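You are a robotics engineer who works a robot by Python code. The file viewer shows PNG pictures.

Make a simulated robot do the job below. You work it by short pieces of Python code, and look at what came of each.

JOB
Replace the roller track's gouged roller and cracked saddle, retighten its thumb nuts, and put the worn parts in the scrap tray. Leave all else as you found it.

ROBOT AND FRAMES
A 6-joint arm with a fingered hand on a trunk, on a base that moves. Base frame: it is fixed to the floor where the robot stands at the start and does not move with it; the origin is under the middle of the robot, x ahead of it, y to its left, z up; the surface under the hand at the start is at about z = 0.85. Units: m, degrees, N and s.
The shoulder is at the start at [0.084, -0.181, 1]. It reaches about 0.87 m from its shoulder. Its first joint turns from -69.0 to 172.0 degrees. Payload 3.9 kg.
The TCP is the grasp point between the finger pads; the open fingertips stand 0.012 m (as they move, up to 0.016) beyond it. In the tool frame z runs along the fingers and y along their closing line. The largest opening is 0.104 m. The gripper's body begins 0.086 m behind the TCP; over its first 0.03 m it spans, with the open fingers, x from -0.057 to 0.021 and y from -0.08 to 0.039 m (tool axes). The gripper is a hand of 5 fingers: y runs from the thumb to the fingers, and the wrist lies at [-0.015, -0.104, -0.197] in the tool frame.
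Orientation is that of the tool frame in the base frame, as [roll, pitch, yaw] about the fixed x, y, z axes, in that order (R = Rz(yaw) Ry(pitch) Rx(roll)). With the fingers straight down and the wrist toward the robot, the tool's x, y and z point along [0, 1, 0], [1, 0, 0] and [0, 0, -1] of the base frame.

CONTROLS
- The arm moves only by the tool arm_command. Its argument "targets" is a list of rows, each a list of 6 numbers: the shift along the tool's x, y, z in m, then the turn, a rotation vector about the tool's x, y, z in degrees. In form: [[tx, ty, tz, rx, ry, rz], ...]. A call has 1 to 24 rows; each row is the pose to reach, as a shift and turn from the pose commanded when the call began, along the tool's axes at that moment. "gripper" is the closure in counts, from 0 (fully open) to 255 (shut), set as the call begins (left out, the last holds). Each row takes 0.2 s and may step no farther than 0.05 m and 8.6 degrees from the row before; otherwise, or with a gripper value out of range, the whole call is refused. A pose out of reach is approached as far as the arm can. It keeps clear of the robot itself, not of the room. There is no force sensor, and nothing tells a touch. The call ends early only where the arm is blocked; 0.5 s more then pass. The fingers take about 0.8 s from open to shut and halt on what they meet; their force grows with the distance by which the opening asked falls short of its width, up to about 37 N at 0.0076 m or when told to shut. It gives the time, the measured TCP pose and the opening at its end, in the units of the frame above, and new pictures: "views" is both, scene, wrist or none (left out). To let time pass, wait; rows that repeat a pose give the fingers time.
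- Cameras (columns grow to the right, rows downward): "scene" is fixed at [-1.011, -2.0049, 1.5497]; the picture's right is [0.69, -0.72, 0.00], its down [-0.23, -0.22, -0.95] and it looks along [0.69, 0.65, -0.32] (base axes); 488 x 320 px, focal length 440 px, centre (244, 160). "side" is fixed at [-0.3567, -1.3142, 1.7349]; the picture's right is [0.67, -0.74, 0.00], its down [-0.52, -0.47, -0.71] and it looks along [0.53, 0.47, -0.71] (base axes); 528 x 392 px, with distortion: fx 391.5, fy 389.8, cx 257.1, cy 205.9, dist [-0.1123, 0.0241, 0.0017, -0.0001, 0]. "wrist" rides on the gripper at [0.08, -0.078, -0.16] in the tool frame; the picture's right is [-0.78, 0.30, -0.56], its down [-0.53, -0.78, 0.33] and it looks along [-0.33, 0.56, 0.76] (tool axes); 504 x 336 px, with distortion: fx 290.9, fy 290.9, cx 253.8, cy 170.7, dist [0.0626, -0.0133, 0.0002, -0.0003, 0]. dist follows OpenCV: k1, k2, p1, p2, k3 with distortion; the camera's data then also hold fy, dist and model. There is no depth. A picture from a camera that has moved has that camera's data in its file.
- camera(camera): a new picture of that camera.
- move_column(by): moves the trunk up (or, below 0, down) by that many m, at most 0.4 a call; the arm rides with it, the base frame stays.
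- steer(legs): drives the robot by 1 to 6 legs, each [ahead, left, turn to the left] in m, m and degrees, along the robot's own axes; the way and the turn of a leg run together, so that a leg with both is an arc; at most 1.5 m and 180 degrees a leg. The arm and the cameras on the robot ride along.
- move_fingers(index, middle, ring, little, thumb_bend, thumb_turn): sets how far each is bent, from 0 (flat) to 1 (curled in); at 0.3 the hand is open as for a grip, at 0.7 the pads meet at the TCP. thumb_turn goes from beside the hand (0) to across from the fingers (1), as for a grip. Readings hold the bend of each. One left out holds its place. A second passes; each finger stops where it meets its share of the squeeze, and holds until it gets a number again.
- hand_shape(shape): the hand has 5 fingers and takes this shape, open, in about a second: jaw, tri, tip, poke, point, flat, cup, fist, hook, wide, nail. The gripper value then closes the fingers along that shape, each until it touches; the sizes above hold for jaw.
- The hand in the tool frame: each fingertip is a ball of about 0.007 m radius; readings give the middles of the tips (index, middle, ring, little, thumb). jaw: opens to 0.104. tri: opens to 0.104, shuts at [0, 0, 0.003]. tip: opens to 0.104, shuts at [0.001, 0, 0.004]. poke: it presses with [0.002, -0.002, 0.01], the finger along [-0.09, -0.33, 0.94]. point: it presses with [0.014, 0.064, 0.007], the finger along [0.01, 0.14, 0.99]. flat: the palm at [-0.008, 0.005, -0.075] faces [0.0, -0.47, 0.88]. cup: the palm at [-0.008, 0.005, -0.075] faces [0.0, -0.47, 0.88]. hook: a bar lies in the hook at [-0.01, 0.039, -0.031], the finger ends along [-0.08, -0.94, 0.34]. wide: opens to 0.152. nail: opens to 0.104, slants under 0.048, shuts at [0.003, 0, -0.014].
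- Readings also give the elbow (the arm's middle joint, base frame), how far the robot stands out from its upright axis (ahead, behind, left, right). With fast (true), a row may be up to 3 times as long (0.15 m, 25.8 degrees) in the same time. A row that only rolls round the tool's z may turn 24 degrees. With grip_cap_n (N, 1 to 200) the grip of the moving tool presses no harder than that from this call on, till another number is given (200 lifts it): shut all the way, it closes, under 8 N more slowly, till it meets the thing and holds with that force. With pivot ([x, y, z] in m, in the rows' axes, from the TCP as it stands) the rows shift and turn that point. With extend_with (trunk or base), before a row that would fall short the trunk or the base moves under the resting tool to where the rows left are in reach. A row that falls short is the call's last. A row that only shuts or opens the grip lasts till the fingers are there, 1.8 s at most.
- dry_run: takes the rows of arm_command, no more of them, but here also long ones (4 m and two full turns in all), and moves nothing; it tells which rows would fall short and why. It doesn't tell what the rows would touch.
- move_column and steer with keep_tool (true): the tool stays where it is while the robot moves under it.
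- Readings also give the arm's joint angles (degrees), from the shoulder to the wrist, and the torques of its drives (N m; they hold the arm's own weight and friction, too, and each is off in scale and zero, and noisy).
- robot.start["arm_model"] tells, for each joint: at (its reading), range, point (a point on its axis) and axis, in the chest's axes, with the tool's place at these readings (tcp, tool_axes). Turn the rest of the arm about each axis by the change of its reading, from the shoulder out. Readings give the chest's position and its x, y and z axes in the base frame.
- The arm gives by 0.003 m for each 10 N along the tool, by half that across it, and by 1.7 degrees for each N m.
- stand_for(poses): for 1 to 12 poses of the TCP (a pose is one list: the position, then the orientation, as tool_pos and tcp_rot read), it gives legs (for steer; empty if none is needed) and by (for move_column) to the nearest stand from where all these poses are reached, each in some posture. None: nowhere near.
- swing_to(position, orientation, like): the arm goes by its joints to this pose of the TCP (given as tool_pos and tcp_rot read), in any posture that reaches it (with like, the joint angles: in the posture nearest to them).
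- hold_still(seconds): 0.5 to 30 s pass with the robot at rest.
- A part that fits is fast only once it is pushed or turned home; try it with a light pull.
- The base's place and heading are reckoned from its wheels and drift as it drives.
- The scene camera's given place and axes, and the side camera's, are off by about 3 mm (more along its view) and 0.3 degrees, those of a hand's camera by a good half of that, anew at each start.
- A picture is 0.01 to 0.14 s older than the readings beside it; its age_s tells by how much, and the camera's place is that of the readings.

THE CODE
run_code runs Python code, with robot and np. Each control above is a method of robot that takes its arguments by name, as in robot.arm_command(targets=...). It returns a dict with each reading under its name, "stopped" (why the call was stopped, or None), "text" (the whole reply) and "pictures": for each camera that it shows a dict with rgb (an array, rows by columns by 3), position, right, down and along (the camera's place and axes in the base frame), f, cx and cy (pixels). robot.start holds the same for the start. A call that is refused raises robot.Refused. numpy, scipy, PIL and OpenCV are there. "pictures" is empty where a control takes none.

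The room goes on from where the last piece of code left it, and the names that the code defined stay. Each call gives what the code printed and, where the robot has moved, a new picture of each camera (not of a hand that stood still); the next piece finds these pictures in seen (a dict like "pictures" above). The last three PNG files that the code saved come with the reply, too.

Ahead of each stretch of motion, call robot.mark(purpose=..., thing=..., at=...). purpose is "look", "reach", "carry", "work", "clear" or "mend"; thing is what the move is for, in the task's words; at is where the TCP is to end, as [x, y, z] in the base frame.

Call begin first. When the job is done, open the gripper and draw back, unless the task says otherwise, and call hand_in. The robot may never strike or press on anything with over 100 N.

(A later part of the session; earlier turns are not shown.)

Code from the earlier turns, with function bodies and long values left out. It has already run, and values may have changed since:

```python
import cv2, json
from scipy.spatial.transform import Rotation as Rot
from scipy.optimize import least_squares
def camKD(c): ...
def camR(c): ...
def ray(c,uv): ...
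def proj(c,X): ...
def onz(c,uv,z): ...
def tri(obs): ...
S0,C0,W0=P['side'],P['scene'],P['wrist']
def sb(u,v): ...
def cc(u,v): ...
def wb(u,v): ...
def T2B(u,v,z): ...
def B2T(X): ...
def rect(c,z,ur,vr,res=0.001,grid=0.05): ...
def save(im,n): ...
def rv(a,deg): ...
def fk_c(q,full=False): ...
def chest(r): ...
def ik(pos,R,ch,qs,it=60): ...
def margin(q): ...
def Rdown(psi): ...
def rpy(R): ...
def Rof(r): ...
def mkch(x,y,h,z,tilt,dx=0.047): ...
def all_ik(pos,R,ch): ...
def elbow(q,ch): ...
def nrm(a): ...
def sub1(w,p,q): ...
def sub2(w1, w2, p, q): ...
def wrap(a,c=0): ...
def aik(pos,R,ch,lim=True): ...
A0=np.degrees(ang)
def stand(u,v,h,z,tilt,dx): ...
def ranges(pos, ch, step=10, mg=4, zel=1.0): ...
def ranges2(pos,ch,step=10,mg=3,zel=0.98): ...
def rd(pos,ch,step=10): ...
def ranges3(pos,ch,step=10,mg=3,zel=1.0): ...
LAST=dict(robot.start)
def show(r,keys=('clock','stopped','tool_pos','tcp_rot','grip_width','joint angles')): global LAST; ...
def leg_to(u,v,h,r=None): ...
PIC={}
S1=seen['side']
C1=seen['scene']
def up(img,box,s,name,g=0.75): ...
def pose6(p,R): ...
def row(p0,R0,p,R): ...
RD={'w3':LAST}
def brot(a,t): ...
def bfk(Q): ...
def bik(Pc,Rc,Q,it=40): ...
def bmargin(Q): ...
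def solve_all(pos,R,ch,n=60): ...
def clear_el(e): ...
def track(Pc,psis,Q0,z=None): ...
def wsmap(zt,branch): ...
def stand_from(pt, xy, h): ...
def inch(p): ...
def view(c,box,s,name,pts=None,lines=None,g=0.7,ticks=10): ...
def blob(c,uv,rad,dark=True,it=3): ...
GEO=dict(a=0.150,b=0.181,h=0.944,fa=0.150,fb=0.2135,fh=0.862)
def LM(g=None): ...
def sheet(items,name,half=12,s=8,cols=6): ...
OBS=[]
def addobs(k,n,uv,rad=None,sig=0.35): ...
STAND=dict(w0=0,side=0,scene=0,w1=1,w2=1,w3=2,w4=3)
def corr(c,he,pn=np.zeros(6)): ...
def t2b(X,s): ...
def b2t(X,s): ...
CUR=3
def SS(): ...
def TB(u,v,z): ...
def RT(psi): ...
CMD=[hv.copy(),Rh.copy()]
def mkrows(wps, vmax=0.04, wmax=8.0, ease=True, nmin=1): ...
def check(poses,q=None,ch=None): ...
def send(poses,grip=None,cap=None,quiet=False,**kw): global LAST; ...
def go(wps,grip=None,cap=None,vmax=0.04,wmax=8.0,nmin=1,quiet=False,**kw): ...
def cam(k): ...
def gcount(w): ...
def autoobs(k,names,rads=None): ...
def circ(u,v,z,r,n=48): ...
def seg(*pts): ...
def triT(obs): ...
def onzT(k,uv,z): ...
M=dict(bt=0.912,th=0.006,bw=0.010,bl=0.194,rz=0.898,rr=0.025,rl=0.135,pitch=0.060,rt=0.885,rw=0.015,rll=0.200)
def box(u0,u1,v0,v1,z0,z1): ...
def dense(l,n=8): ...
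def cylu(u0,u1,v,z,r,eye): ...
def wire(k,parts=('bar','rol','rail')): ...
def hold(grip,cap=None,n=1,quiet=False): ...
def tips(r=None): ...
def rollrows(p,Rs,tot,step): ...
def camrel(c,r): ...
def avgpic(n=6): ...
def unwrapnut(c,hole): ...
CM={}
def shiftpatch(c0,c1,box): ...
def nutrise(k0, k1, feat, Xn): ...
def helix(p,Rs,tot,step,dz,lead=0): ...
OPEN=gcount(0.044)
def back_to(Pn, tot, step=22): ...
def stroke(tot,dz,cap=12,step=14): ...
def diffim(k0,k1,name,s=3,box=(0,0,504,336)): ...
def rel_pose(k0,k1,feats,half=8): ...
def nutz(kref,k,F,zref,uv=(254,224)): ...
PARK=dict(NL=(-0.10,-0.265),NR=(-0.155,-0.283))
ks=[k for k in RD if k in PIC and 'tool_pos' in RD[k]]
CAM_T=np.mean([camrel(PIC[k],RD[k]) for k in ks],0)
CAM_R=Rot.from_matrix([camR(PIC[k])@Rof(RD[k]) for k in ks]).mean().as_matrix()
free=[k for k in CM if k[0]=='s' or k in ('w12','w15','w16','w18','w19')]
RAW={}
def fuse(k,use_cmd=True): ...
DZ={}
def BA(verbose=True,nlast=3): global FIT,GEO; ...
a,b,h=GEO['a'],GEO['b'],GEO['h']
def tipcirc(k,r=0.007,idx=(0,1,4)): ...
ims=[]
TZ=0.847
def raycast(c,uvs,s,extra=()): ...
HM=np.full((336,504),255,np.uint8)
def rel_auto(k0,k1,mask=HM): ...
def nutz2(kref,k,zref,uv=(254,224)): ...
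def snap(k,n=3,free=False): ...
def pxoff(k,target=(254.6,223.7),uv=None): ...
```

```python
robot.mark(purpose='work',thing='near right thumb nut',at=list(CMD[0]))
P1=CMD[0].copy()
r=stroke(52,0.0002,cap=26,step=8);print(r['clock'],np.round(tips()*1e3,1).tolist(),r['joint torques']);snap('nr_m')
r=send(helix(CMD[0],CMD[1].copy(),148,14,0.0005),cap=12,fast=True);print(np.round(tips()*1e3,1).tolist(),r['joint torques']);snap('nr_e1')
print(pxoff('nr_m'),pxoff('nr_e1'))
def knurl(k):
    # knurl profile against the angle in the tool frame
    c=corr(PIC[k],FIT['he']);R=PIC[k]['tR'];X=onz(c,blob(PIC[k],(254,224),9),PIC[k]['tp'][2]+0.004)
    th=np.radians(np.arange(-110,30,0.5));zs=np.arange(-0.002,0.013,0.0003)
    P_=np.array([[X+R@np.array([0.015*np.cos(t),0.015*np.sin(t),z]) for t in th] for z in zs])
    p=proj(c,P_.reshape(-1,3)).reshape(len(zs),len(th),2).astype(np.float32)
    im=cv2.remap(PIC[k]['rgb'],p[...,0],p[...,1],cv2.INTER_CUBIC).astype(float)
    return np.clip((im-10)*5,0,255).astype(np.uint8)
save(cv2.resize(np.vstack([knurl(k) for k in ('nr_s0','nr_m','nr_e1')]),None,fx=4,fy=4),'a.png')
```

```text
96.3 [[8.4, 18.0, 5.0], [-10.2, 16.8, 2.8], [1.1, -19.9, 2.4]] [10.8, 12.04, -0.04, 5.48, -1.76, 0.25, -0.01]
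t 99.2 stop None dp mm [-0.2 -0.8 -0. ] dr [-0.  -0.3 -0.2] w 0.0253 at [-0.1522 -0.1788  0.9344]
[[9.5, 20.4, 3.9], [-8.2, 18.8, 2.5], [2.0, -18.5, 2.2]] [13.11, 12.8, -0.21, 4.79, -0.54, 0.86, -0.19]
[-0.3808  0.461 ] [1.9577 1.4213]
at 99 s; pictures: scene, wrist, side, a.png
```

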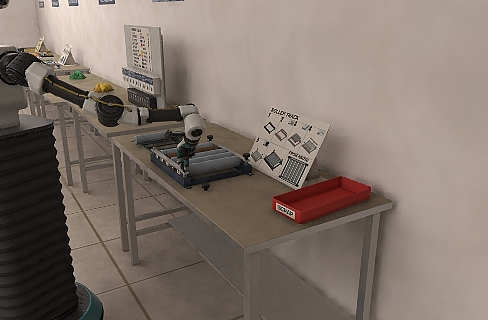

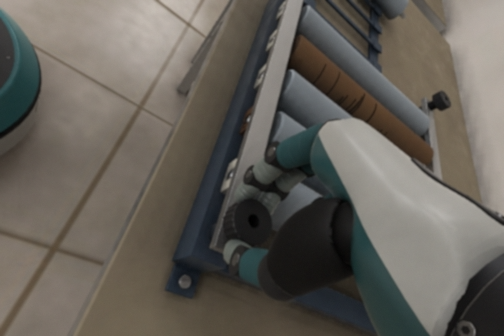

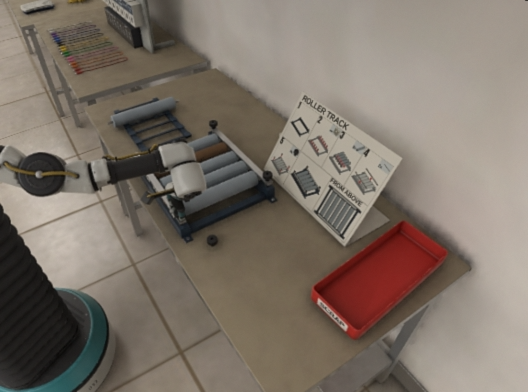

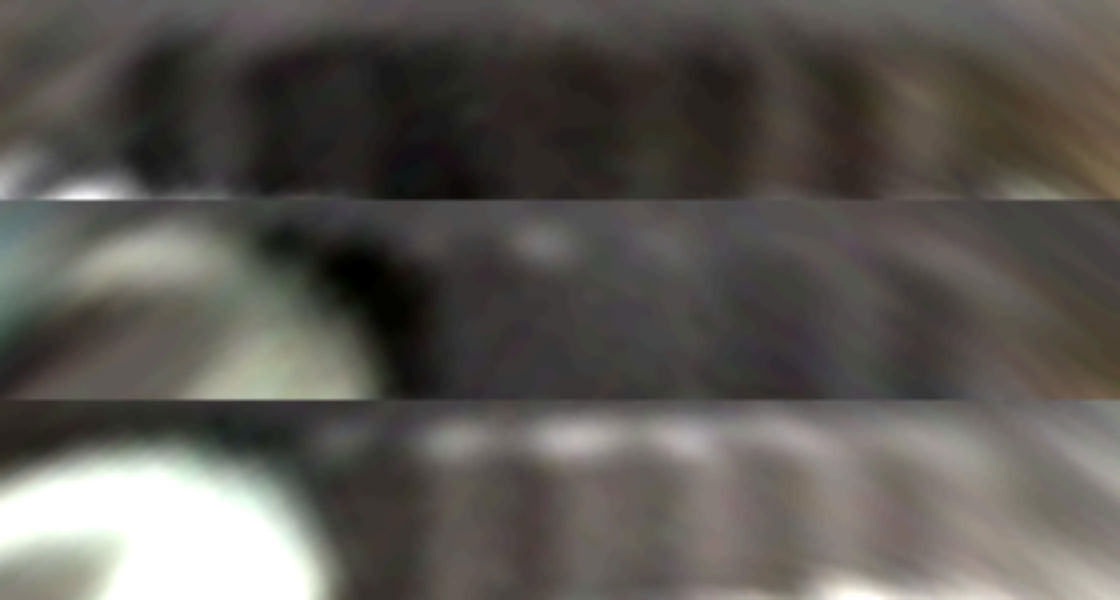

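```python
P1=P1+CMD[1]@np.array([0.0012,0.0005,0]);tot=200
def unscrew(name,n0,n1,span,pull_from=1080):
    global P1,tot
    for i in range(n0,n1+1):
        pz=P1+[0,0,tot/360*0.00125]
        back_to(pz,-span);snap('%s_s%d'%(name,i),1,True);so=pxoff('%s_s%d'%(name,i))
        pull=0.0033 if tot+span>pull_from else 0.0005
        r=stroke(span,span/360*0.00125+pull);tot+=span;k='%s_e%d'%(name,i);snap(k)
        z=nutz2(name+'_e1',k,h+0.0007);ex=(tot-tot1)/360*1.25
        print(i,r['clock'],'tot',tot,'start',np.round(so,1),'end',np.round(pxoff(k),1),'rise',z,'exp',round(ex,2),'J',r['joint torques'][:4],np.round(tips()*1e3,1).tolist())
        if pull>0.001 and z[0]-ex>1.5: print('free');return True
        if abs(z[0]-ex)>1.5 or r['grip_width']<0.018: print('odd');return False
tot1=200
unscrew('nr',2,7,210)
```

```text
2 108.3 tot 410 start [1.1 0.3] end [1.6 0.2] rise (np.float64(0.7), np.float64(0.06), 28) exp 0.73 J [14.07, 11.6, -0.21, 5.54] [[8.2, 18.1, 3.8], [-8.8, 17.1, 4.2], [1.5, -20.2, 2.9]]
3 117.1 tot 620 start [0.3 1.3] end [1.7 0.4] rise (np.float64(1.38), np.float64(0.06), 28) exp 1.46 J [12.45, 11.3, -0.16, 5.18] [[10.1, 17.3, 4.0], [-9.6, 17.9, 4.0], [0.9, -19.5, 2.9]]
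4 125.9 tot 830 start [0.4 1. ] end [2.2 0.9] rise (np.float64(2.04), np.float64(0.0), 28) exp 2.19 J [13.2, 11.24, -0.16, 5.22] [[9.2, 19.3, 3.5], [-9.1, 18.3, 3.8], [1.0, -19.8, 3.2]]
5 134.7 tot 1040 start [-0.1  1.4] end [1.2 0.8] rise (np.float64(2.89), np.float64(0.01), 28) exp 2.92 J [13.83, 12.7, -0.09, 5.55] [[9.5, 18.8, 3.6], [-7.8, 18.3, 4.3], [1.8, -19.5, 2.3]]
6 144.7 tot 1250 start [1.  0.3] end [-0.2 -0.2] rise (np.float64(6.58), np.float64(0.36), 28) exp 3.65 J [11.42, 12.96, 0.03, 4.92] [[8.0, 17.6, 2.9], [-9.3, 18.9, 3.4], [1.0, -21.2, 3.3]]
free
at 145 s; pictures: scene, wrist, side
```

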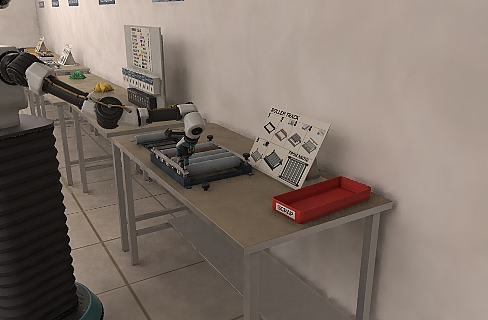

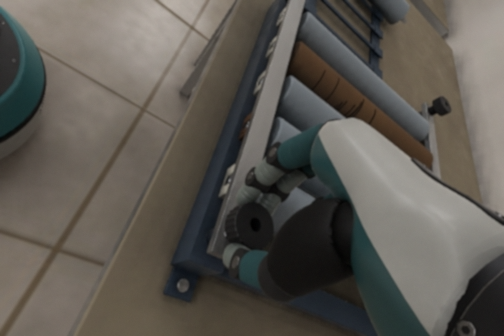

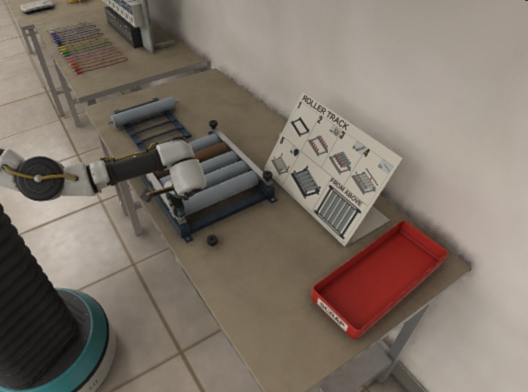

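```python
robot.mark(purpose='carry',thing='near right thumb nut',at=list(TB(*PARK['NR'],0.868)))
send([(CMD[0]+[0,0,z],CMD[1].copy()) for z in (0.004,0.011,0.019)],quiet=True);snap('w20',free=True);print(pxoff('w20'))
go([(TB(-a,-b-0.01,0.972),RT(60)),(TB(-0.155,-0.26,0.965),RT(-25)),(TB(*PARK['NR'],0.93),RT(-50)),(TB(*PARK['NR'],0.876),RT(-50))],wmax=8.5)
snap('w21',free=True);print(pxoff('w21'))
send([(TB(*PARK['NR'],z),RT(-50)) for z in (0.871,0.8675)]);snap('w22');print(pxoff('w22'),rel_auto('w21','w22')[1:])
save(np.hstack([view(cam(k),(170,170,290,290),6,None) for k in ('w20','w22')]),'a.png')
```

```text
[-0.5529  0.5852]
Traceback (most recent call last):
  File "code55", line 4, in <module>
    go([(TB(-a,-b-0.01,0.972),RT(60)),(TB(-0.155,-0.26,0.965),RT(-25)),(TB(*PARK['NR'],0.93),RT(-50)),(TB(*PARK['NR'],0.876),RT(-50))],wmax=8.5)
    ~~^^^^^^^^^^^^^^^^^^^^^^^^^^^^^^^^^^^^^^^^^^^^^^^^^^^^^^^^^^^^^^^^^^^^^^^^^^^^^^^^^^^^^^^^^^^^^^^^^^^^^^^^^^^^^^^^^^^^^^^^^^^^^^^^^^^^^^^^^^
  File "code28", line 44, in go
    if c['margin']<1 or c['err']>0.002 or c['elbow']>0.012: raise RuntimeError('plan '+str(c))
                                                            ^^^^^^^^^^^^^^^^^^^^^^^^^^^^^^^^^^
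RuntimeError: plan {'margin': 23.7, 'elbow': -0.281, 'err': 0.0353, 'q': [2.0, 47.0, 69.0, 12.0, -62.0, 73.0]}
at 146 s; pictures: scene, wrist, side
```

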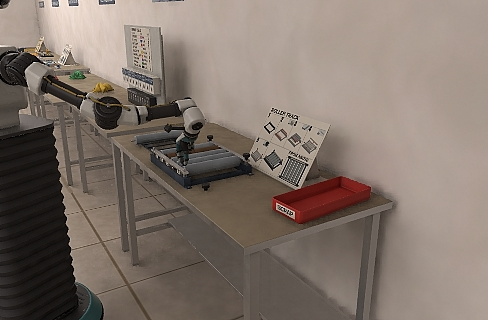

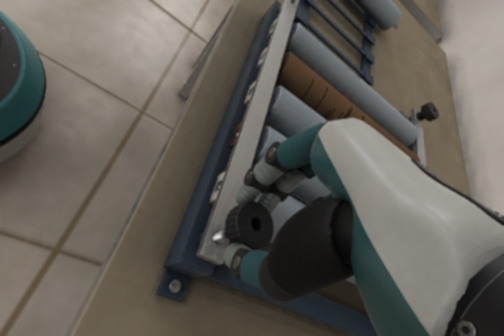

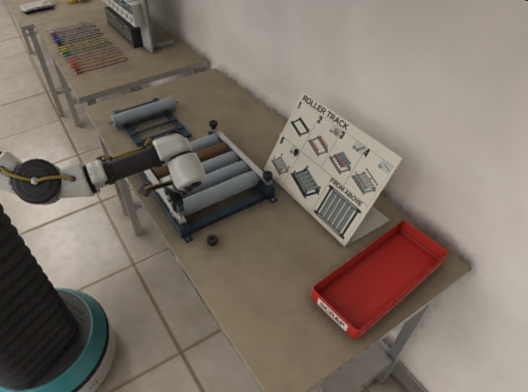

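```python
def chk(wps,**k): return check(mkrows(wps,**k))
for spot,psi,mid in (((-0.155,-0.283),-50,(-0.13,-0.20,0.965,-30)),((-0.155,-0.283),-60,(-0.135,-0.20,0.96,-50)),((-0.05,-0.245),-30,(-0.11,-0.21,0.965,10)),((-0.04,-0.25),-35,(-0.11,-0.21,0.965,0)),((-0.155,-0.262),-60,(-0.14,-0.19,0.96,-45))):
    print(spot,psi,chk([(TB(-a+0.005,-b,0.965),RT(60)),(TB(*mid[:3]),RT(mid[3])),(TB(*spot,0.945),RT(psi)),(TB(*spot,0.867),RT(psi))]))
```

```text
(-0.155, -0.283) -50 {'margin': 24.5, 'elbow': -0.276, 'err': 0.0, 'q': [3.0, 45.0, 67.0, 11.0, -61.0, 73.0]}
(-0.155, -0.283) -60 {'margin': 24.5, 'elbow': -0.266, 'err': 0.0, 'q': [7.0, 43.0, 63.0, 6.0, -67.0, 80.0]}
(-0.05, -0.245) -30 {'margin': -0.4, 'elbow': -0.262, 'err': 0.0, 'q': [41.0, 36.0, 22.0, 8.0, -37.0, 32.0]}
(-0.04, -0.25) -35 {'margin': -11.4, 'elbow': -0.258, 'err': 0.0189, 'q': [48.0, 35.0, 11.0, 2.0, -34.0, 37.0]}
(-0.155, -0.262) -60 {'margin': 24.3, 'elbow': -0.258, 'err': 0.0, 'q': [7.0, 41.0, 66.0, 4.0, -69.0, 80.0]}
at 146 s; pictures: none, as the robot has not moved
```

```python
go([(TB(-a+0.005,-b,0.965),RT(60)),(TB(-0.13,-0.20,0.965),RT(-30)),(TB(*PARK['NR'],0.945),RT(-50)),(TB(*PARK['NR'],0.876),RT(-50))],wmax=8.5)
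snap('w21',free=True);print(pxoff('w21'))
send([(TB(*PARK['NR'],z),RT(-50)) for z in (0.871,0.8675)]);snap('w22');print(pxoff('w22'),rel_auto('w21','w22')[1:])
save(np.hstack([view(cam(k),(170,170,290,290),6,None) for k in ('w20','w22')]),'a.png')
```

```text
t 150.8 stop None dp mm [-2.3 -1.5  0. ] dr [ 0.   0.2 -0.2] w 0.0251 at [-0.1568 -0.285   0.876 ]
[-1.1292 -0.1886]
t 151.6 stop None dp mm [ 0.5 -0.6  2.4] dr [ 0.   0.2 -0.2] w 0.0253 at [-0.1543 -0.2834  0.8699]
[-1.1489 -0.1757] (array([ 0.0014,  0.0003, -0.008 ,  0.0532, -0.0176, -0.0319]), 39)
at 152 s; pictures: scene, wrist, side, a.png
```

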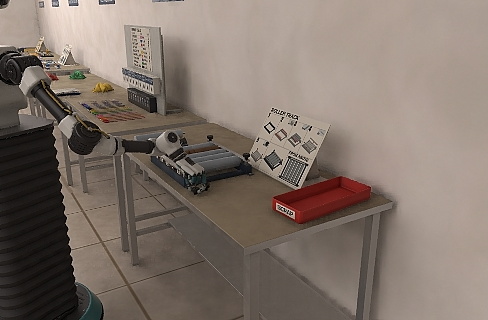

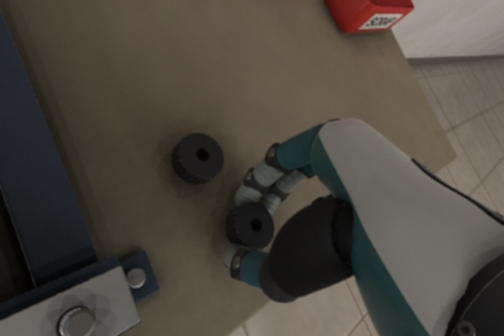

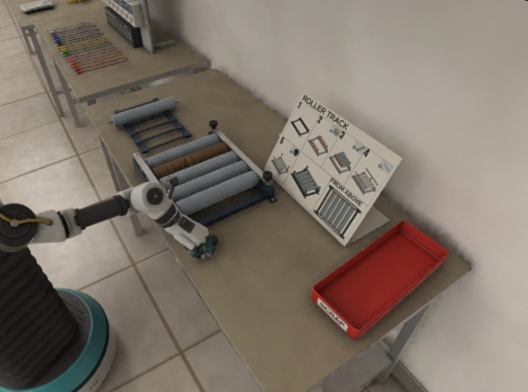

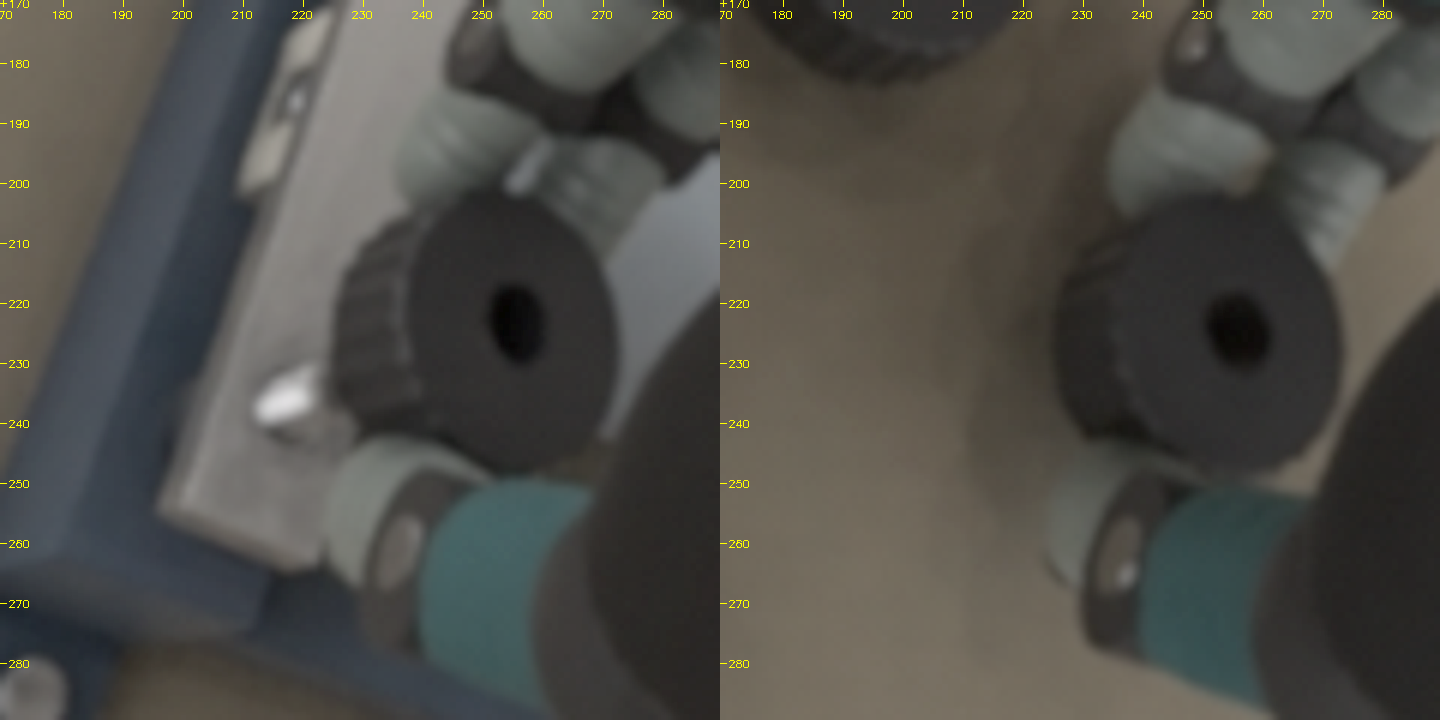

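```python
robot.mark(purpose='clear',thing='near right thumb nut',at=list(TB(-0.12,-0.20,0.98)))
p=CMD[0].copy();Rr=CMD[1].copy()
ps=[(p,Rr),(p+[0,0,0.012],Rr),(p+[0,0,0.04],Rr),(p+[0,0,0.075],Rr),(TB(-0.14,-0.255,0.965),RT(-46)),(TB(-0.125,-0.22,0.98),RT(-39)),(TB(-0.12,-0.20,0.985),RT(-35))]
print(check(ps))
send(ps,grip=gcount(0.048))
snap('w23',free=True)
view(cam('w22'),(30,240,180,336),8,'a.png')
view(cam('w23'),(0,0,504,336),3,'b.png',lines=[circ(*PARK[k],0.874,0.015) for k in PARK])
```

```text
{'margin': 39.9, 'elbow': -0.275, 'err': 0.0, 'q': [6.0, 51.0, 87.0, 18.0, -75.0, 61.0]}
t 154.4 stop None dp mm [ 1.2 -1.   1.9] dr [-0.1  0.   0.1] w 0.0486 at [-0.1186 -0.2006  0.9869]
at 154 s; pictures: scene, wrist, side, a.png, b.png
```

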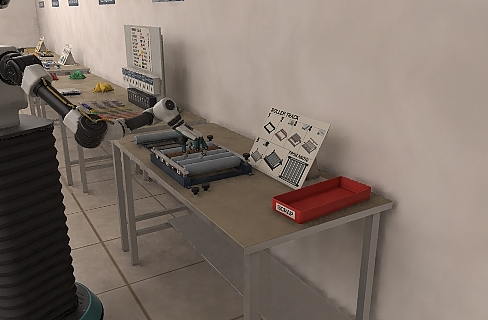

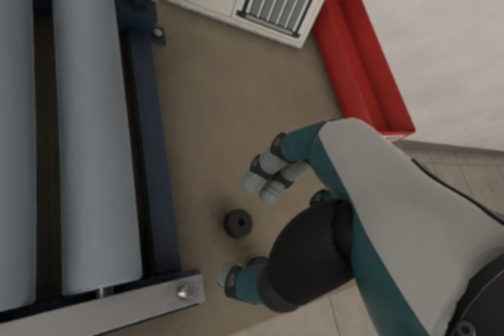

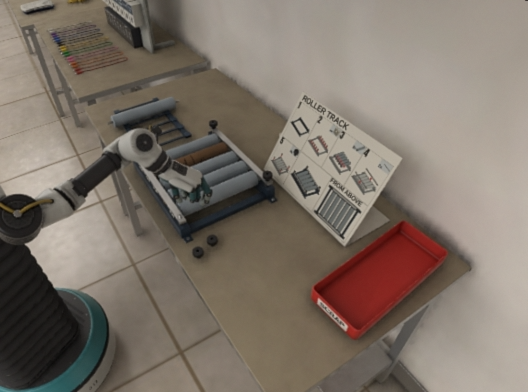

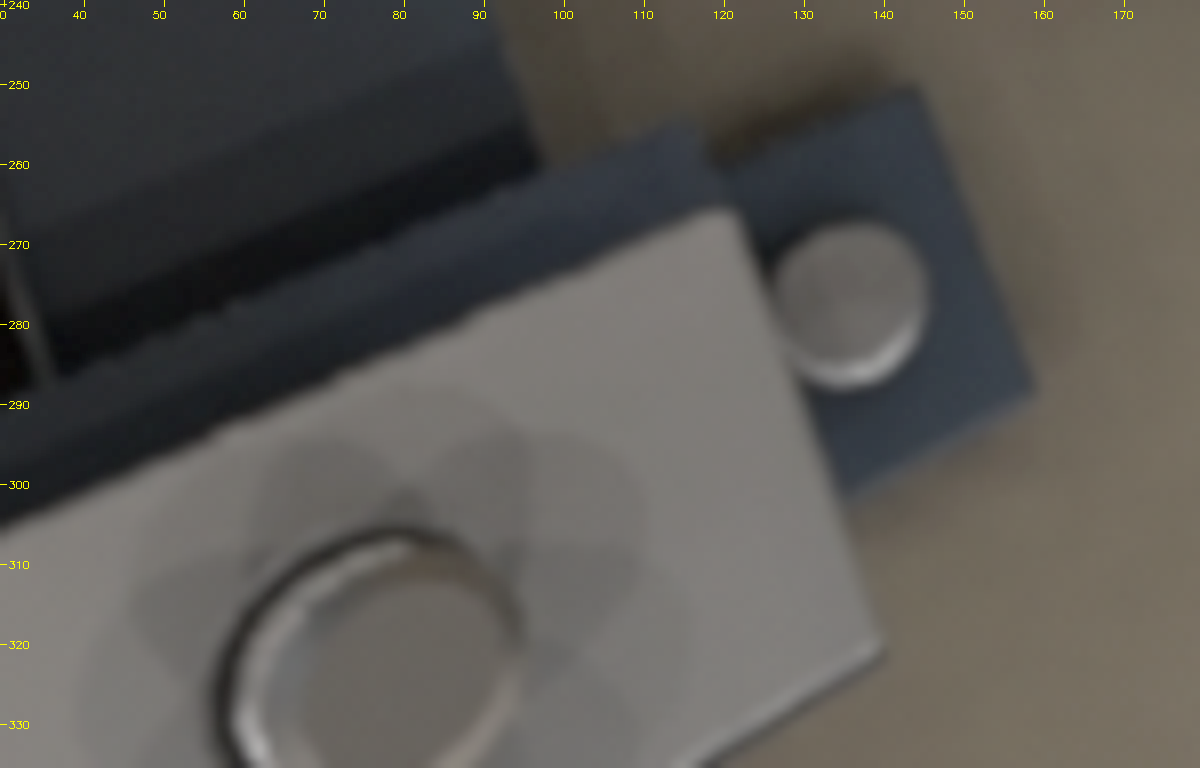

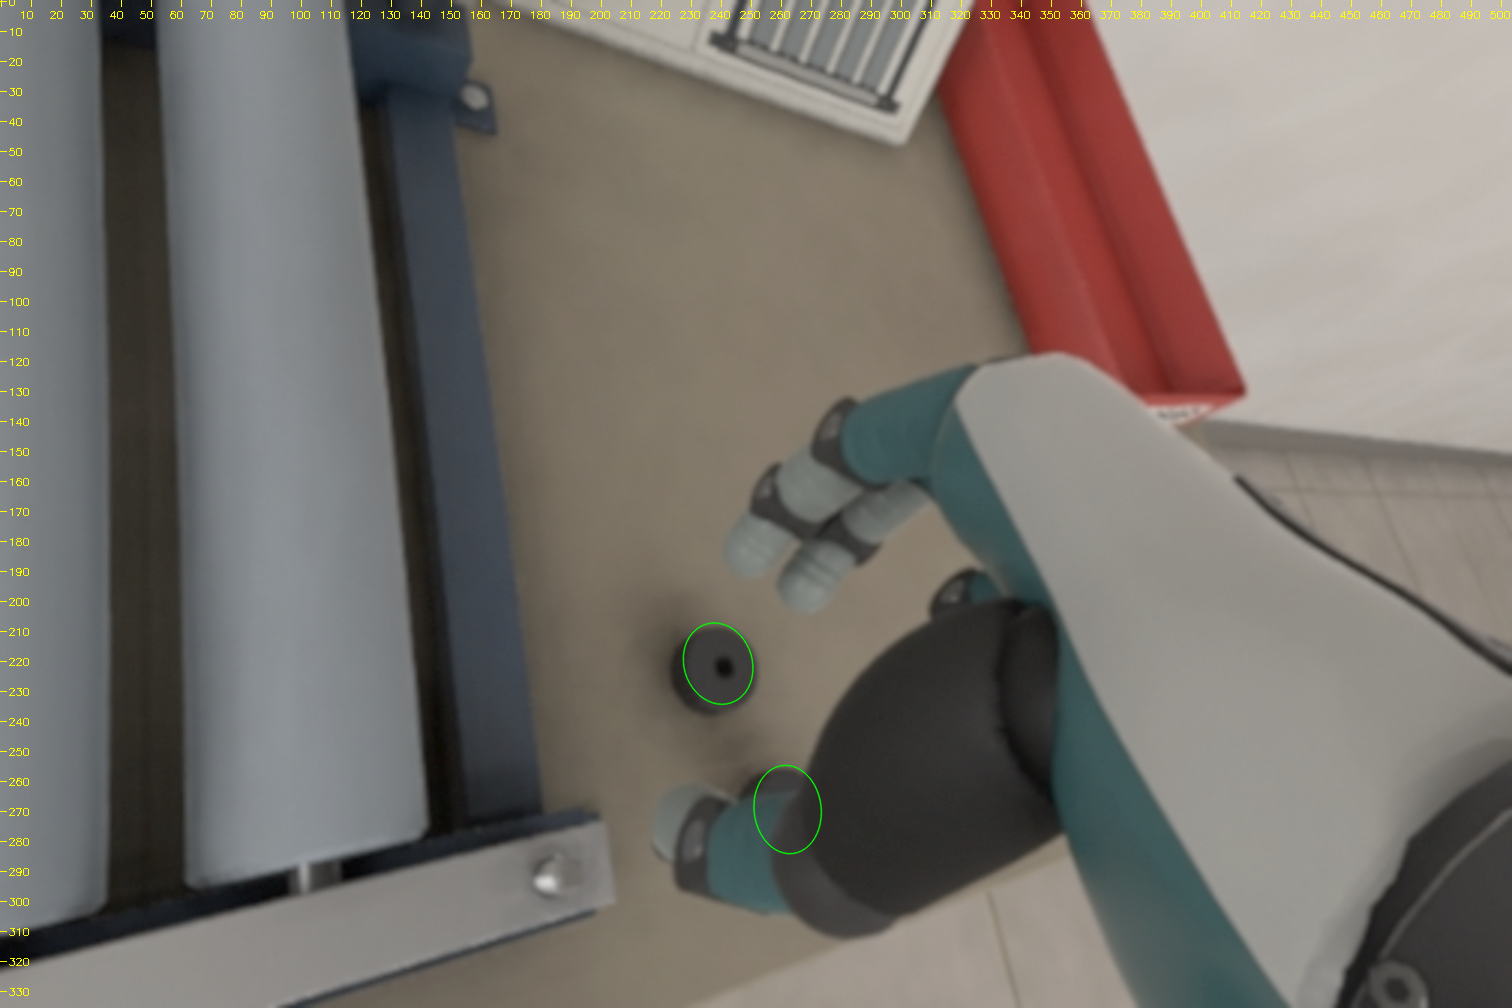

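```python
from scipy.ndimage import map_coordinates, gaussian_filter
addobs('w23','fFR',(158,32.3));addobs('w22','fNR',(136,276.8),None,0.6);addobs('nr_e6','fNR',(183.5,285.2),None,0.6);addobs('nr_s0','nNR',(255.4,223.9),9)
addobs('nr_e1','nNR',(254,224),9);DZ[('nr_e1','nNR')]=0.0007;addobs('nr_e1','fNR',(185.5,281.5),None,1.0)
items=[(PIC[o[0]],o[2],o[0]+o[1]) for o in OBS[-6:]];sheet(items,'a.png')
M.update(rz=0.893,pitch=0.0625,rr=0.025,rl=0.133,bt=0.912,th=0.008,bw=0.010,rt=0.886,rw=0.015,cz=0.868,c0=0.174,c1=0.199,edge=-0.208,tz=0.847)
def line(p0,p1,step=0.008,trim=0.004):
    p0=np.array(p0,float);p1=np.array(p1,float);L=np.linalg.norm(p1-p0);return p0,p1
def model_edges(m,eye,rollers=range(-2,3),bars=(-1,1)):
    E=[];a=GEO['a']
    for i in rollers:
        v=i*m['pitch'];d=np.array([eye[1]-v,eye[2]-m['rz']]);al=np.arctan2(d[1],d[0]);be=np.arccos(m['rr']/np.linalg.norm(d))
        for s in (1,-1):
            y,z=v+m['rr']*np.cos(al+s*be),m['rz']+m['rr']*np.sin(al+s*be);E.append(('rol%d%+d'%(i,s),(-0.125,y,z),(0.125,y,z),24))
    for su in bars:
        for s in (1,-1):
            u=su*a+m.get('bo%d'%su,0)+s*m['bw'];facing=(eye[0]-u)*s>0
            E.append(('bar%d%+d'%(su,s),(u,-0.16,m['bt']-(m['th'] if facing else 0)),(u,0.16,m['bt']-(m['th'] if facing else 0)),30))
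    for su in (-1,1):
        u=su*(a+m['rw']);facing=(eye[0]-u)*su>0;z=m['tz'] if facing else m['rt']
        E.append(('rail%d'%su,(u,-0.19,z),(u,0.19,z),30))
        for s,v in ((1,m['c1']),(-1,m['c0'])):
            facing=(eye[1]-su*v)*su*s>0;z=m['tz'] if facing else m['cz']
            E.append(('cross%d%+d'%(su,s),(-0.125,su*v,z),(0.125,su*v,z),24))
    E.append(('table',(m['edge'],-0.7,m['tz']),(m['edge'],0.7,m['tz']),80))
    return E
def meas_edges(k,c,s,E,R=4.0,mask=HM,minc=2.0,vis=True):
    g=gaussian_filter(np.log(PIC[k]['rgb'].astype(float)+25),(0.6,0.6,0))*100;out=[]
    for j,(nm,p0,p1,n) in enumerate(E):
        f=np.linspace(0,1,n);X=t2b(np.outer(1-f,p0)+np.outer(f,p1),s);dep=(X-c['position'])@c['along']
        dX=X-c['position'];ok=(dep>0.05)&(np.linalg.norm(dX,axis=1)<1.55*dep)
        if ok.sum()<2: continue
        f=f[ok];X=X[ok];p=proj(c,X);t=proj(c,X+(t2b(p1,s)-t2b(p0,s))*0.002)-p;t/=np.linalg.norm(t,axis=1)[:,None];nn=np.c_[-t[:,1],t[:,0]]
        ok=(p[:,0]>7)&(p[:,0]<497)&(p[:,1]>7)&(p[:,1]<329)
        pi=np.clip(np.round(p).astype(int),0,[503,335]);ok&=mask[pi[:,1],pi[:,0]]>0
        if vis and ok.any():
            hit=raycast(c,p,s);ok&=np.linalg.norm(hit-c['position'],axis=1)>np.linalg.norm(X-c['position'],axis=1)-0.014
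        o=np.arange(-R,R+0.01,0.25)
        for i in np.where(ok)[0]:
            pts=p[i]+o[:,None,None]*nn[i]+np.arange(-2,3)[None,:,None]*t[i]
            pr=np.stack([map_coordinates(g[...,ch],[pts[...,1],pts[...,0]],order=1,mode='nearest').mean(1) for ch in range(3)],1)
            gr=np.linalg.norm(pr[4:]-pr[:-4],axis=1)/1.73;ii=gr.argmax()
            if 1<ii<len(gr)-2 and gr[ii]>minc:
                w=np.clip(gr-0.7*gr[ii],0,None)*(np.abs(np.arange(len(gr))-ii)<=5);off=(w*o[2:-2]).sum()/w.sum()
                out.append((j,f[i],p[i]+off*nn[i],nn[i],gr[ii]))
    return out
def edge_res(c,s,E,ms):
    if not ms: return np.zeros(0)
    X=t2b(np.array([np.array(E[j][1])*(1-f)+np.array(E[j][2])*f for j,f,*_ in ms]),s)
    return ((proj(c,X)-np.array([m_[2] for m_ in ms]))*np.array([m_[3] for m_ in ms])).sum(1)
BA()
KS=['w0','w1','w4','w5','w6','w9','w18','w19','w22','w23','nr_e1','nr_e6','w2','w3']
names=['rz','pitch','rr','bt','th','bw','rt','rw','cz','c0','c1','edge','tz']
for it in range(3):
    MS={k:meas_edges(k,cam(k),FIT['S'][STAND[k]],model_edges(M,b2t(cam(k)['position'],FIT['S'][STAND[k]])),R=5-it) for k in KS};CS={k:cam(k) for k in KS}
    def res(x):
        m=dict(M);m.update(zip(names,x));r=[]
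        for j,k in enumerate(KS):
            s=FIT['S'][STAND[k]];pn=x[len(names)+6*j:][:6];c=corr(CS[k],np.zeros(6),pn)
            r.append(edge_res(c,s,model_edges(m,b2t(c['position'],s)),MS[k])/1.0);r.append(pn/np.r_[[0.0005]*3,[0.08]*3])
        return np.concatenate(r)
    f=least_squares(res,np.r_[[M[n] for n in names],np.zeros(6*len(KS))],x_scale=0.001,loss='cauchy',f_scale=0.7,max_nfev=25);M.update(zip(names,f.x))
    print({n:round(float(M[n]),4) for n in names},len(f.fun),np.median(np.abs(f.fun)))
```

```text
{'a': (0.1523, 0.0004), 'b': (0.1779, 0.0002), 'h': (0.9375, 0.0021), 'fa': (0.1522, 0.0004), 'fb': (0.2124, 0.0002), 'fh': (0.8531, 0.0023)}
he [-0.0026 -0.0001 -0.002   0.0369 -0.0209  0.0565] [0.0012 0.0007 0.0015 0.0881 0.0831 0.088 ]
stand 1 [-0.0006  0.0039 -0.1902] [0.0013 0.0012 0.1507]
stand 2 [-0.0015  0.0048 -0.1725] [0.0018 0.0017 0.1741]
stand 3 [-0.0017 -0.0025 -0.4744] [0.0004 0.0003 0.0599]
rms 0.5085811728185026 max 2.218611898303696
{'rz': 0.8958, 'pitch': 0.064, 'rr': 0.0257, 'bt': 0.9115, 'th': 0.0075, 'bw': 0.0105, 'rt': 0.872, 'rw': 0.015, 'cz': 0.8647, 'c0': 0.1724, 'c1': 0.1965, 'edge': -0.2095, 'tz': 0.8462} 2247 0.2334892008602162
{'rz': 0.8943, 'pitch': 0.064, 'rr': 0.0256, 'bt': 0.9115, 'th': 0.0072, 'bw': 0.0105, 'rt': 0.8718, 'rw': 0.0149, 'cz': 0.8645, 'c0': 0.1729, 'c1': 0.1968, 'edge': -0.2099, 'tz': 0.8463} 2215 0.24282001081653157
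{'rz': 0.8945, 'pitch': 0.0639, 'rr': 0.0255, 'bt': 0.9117, 'th': 0.0073, 'bw': 0.0104, 'rt': 0.868, 'rw': 0.0154, 'cz': 0.865, 'c0': 0.1727, 'c1': 0.1967, 'edge': -0.209, 'tz': 0.8479} 2272 0.2458873902074882
at 154 s; pictures: a.png
```

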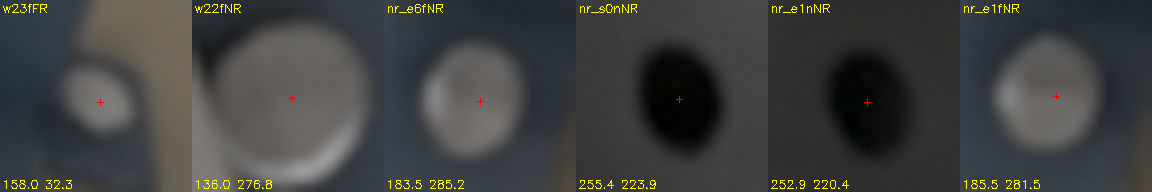

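```python
M.update(rt=0.886,rr=0.025,bw=0.010,pitch=0.064,rz=0.8945,bt=0.912,th=0.007,tz=0.8475,edge=-0.209,cz=0.865,c0=0.173,c1=0.197);TZ=0.8475
a,b,h=GEO['a'],GEO['b'],GEO['h']
for uv in ((62,293),(142,277),(34,301)): print('roller end',onzT('w23',uv,0.8945))
for uv in ((100,296),(200,274),(204,300)): print('bar',onzT('w23',uv,0.912))
print('axle',onzT('w23',(97,291),0.8945),onzT('w23',(113,288),0.8945))
view(cam('w1'),(80,20,280,180),7,'a.png',lines=wire('w1'))
def rectT(k,z,ur,vr,res=0.0005,grid=0.02):
    c=cam(k);s=FIT['S'][STAND[k]]
    us=np.arange(ur[1],ur[0],-res);vs=np.arange(vr[1],vr[0],-res);uu,vv=np.meshgrid(us,vs,indexing='ij')
    X=t2b(np.stack([uu,vv,np.full_like(uu,z)],-1).reshape(-1,3),s)
    p=proj(c,X).reshape(uu.shape+(2,)).astype(np.float32)
    im=cv2.remap(np.ascontiguousarray(c['rgb']),p[...,0],p[...,1],cv2.INTER_CUBIC)
    Xc=((X-c['position'])@camR(c).T).reshape(uu.shape+(3,));im[(Xc[...,2]<=0)|(np.hypot(Xc[...,0],Xc[...,1])>1.4*Xc[...,2])]=0
    im=np.clip(255*(im/255.)**0.7,0,255).astype(np.uint8)
    gs=lambda r:np.arange(np.ceil(r[0]/grid),np.floor(r[1]/grid)+1)*grid
    for g in gs(ur):
        r=int(round((ur[1]-g)/res));cv2.putText(im,'%.3f'%g,(2,r+4),0,0.35,(255,255,0),1)
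        for hh in gs(vr): cv2.circle(im,(int(round((vr[1]-hh)/res)),r),1,(255,255,0),-1)
    for i,hh in enumerate(gs(vr)): cv2.putText(im,'%.3f'%hh,(int(round((vr[1]-hh)/res))-16,12+12*(i%2)),0,0.35,(255,255,0),1)
    return im
print('rack',triT([('w4',(144,176.5)),('w5',(81,283))]),triT([('w4',(220.5,101)),('w0',(146.5,137))]),triT([('w4',(131,190.5)),('w0',(28,224.5))]))
save(rectT('w4',0.86,(-0.15,0.15),(0.2,0.56),0.0004),'b.png')
up(C1['rgb'],(100,130,400,320),4,'c.png')
```

```text
roller end [-0.1342 -0.1027  0.8945]
roller end [-0.1356 -0.1535  0.8945]
roller end [-0.1352 -0.0883  0.8945]
bar [-0.1415 -0.122   0.912 ]
bar [-0.1432 -0.1935  0.912 ]
bar [-0.1629 -0.1938  0.912 ]
axle [-0.1381 -0.1229  0.8945] [-0.1386 -0.133   0.8945]
rack (array([-0.1093,  0.2577,  0.907 ]), array([-1.9, -1. ,  0.5, -1. ])) (array([0.0887, 0.2533, 0.8644]), array([ 0.1,  0.3, -0.1, -0.3])) (array([-0.0822,  0.2616,  0.7875]), array([-1.1, -3. ,  0.9,  2.8]))
at 154 s; pictures: a.png, b.png, c.png
```

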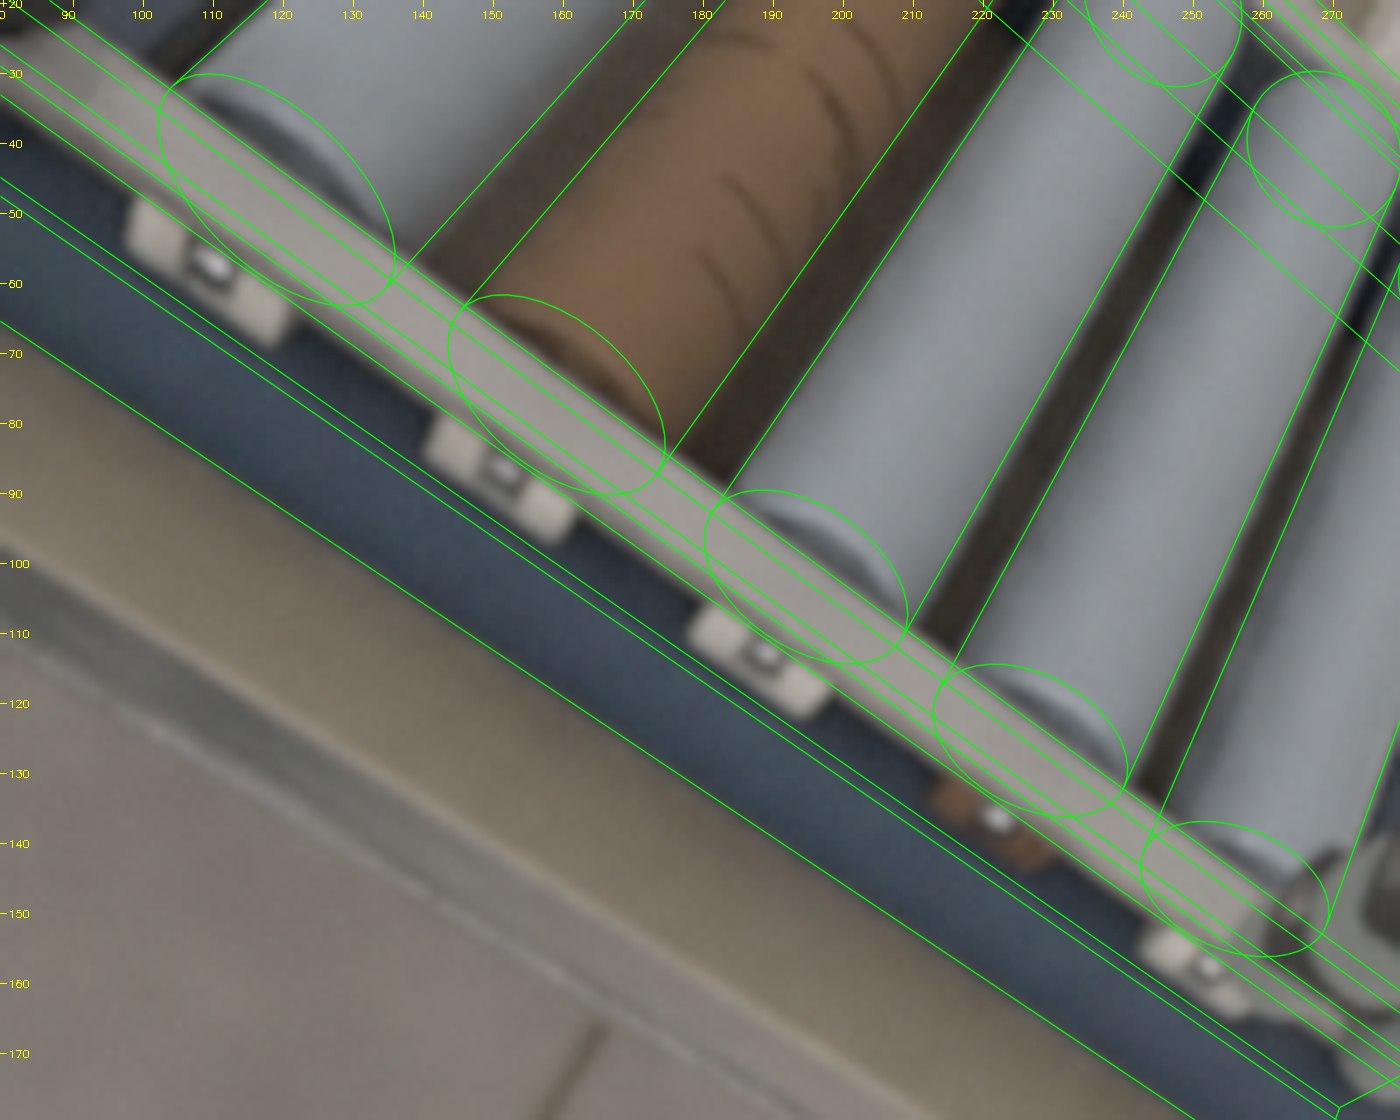

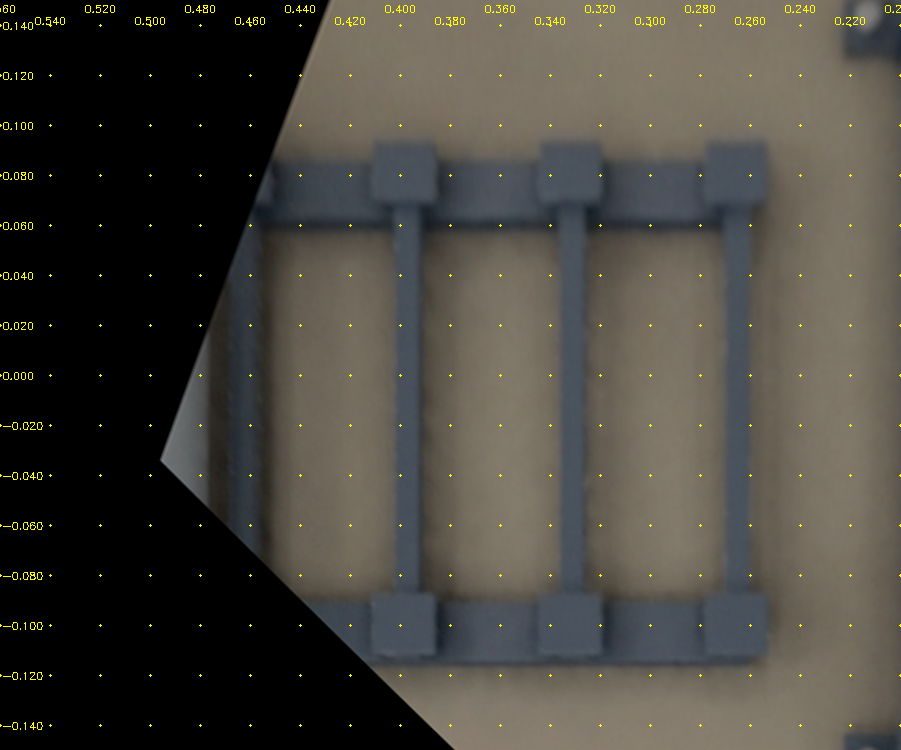

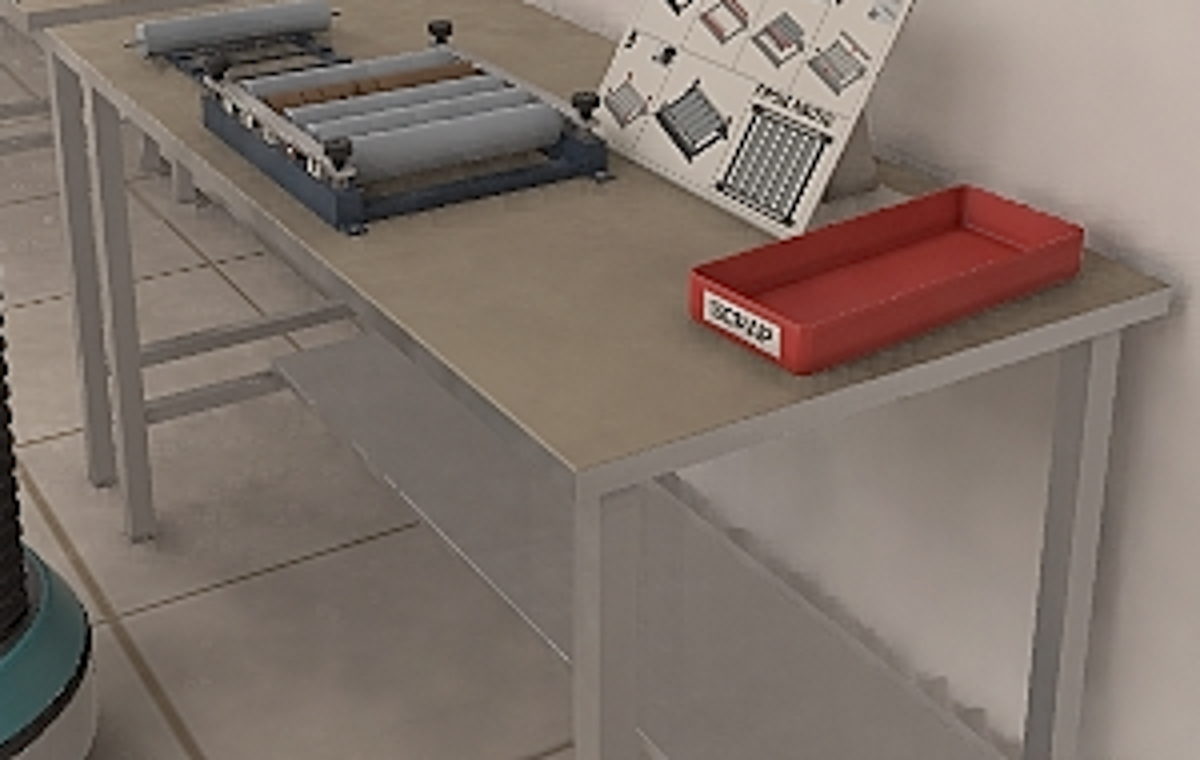

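```python
M['rl']=0.135
print('side cam in scene',proj(C1,S1['position']))
print(tri([(S0,(23,216)),(C0,(20+190/4,40+578/4))]))
for z in (0.78,):
    print('side',[np.round(onz(S0,uv,z)[:2],3).tolist() for uv in ((23,216),(35,215),(60,207),(100,186),(118,172),(10,208),(0,194),(3,180),(20,167),(38,160))])
    print('scene',[np.round(onz(C0,(20+x/4,40+y/4),z)[:2],3).tolist() for x,y in ((85,538),(120,565),(190,580),(300,565),(440,535),(488,510),(440,475))])
up(seen['side']['rgb'],(0,0,300,392),3,'a.png')
```

```text
side cam in scene [[218.0428 -89.7326]]
(array([-0.2306, -0.154 ,  0.8207]), array([ 1.7387,  0.5097, -2.1724, -1.2151]))
side [[-0.228, -0.095], [-0.196, -0.124], [-0.114, -0.156], [0.046, -0.168], [0.138, -0.149], [-0.244, -0.017], [-0.24, 0.089], [-0.198, 0.163], [-0.115, 0.189], [-0.042, 0.174]]
scene [[-0.215, 0.152], [-0.226, 0.029], [-0.19, -0.079], [-0.077, -0.128], [0.097, -0.16], [0.192, -0.124], [0.23, 0.047]]
at 154 s; pictures: a.png
```

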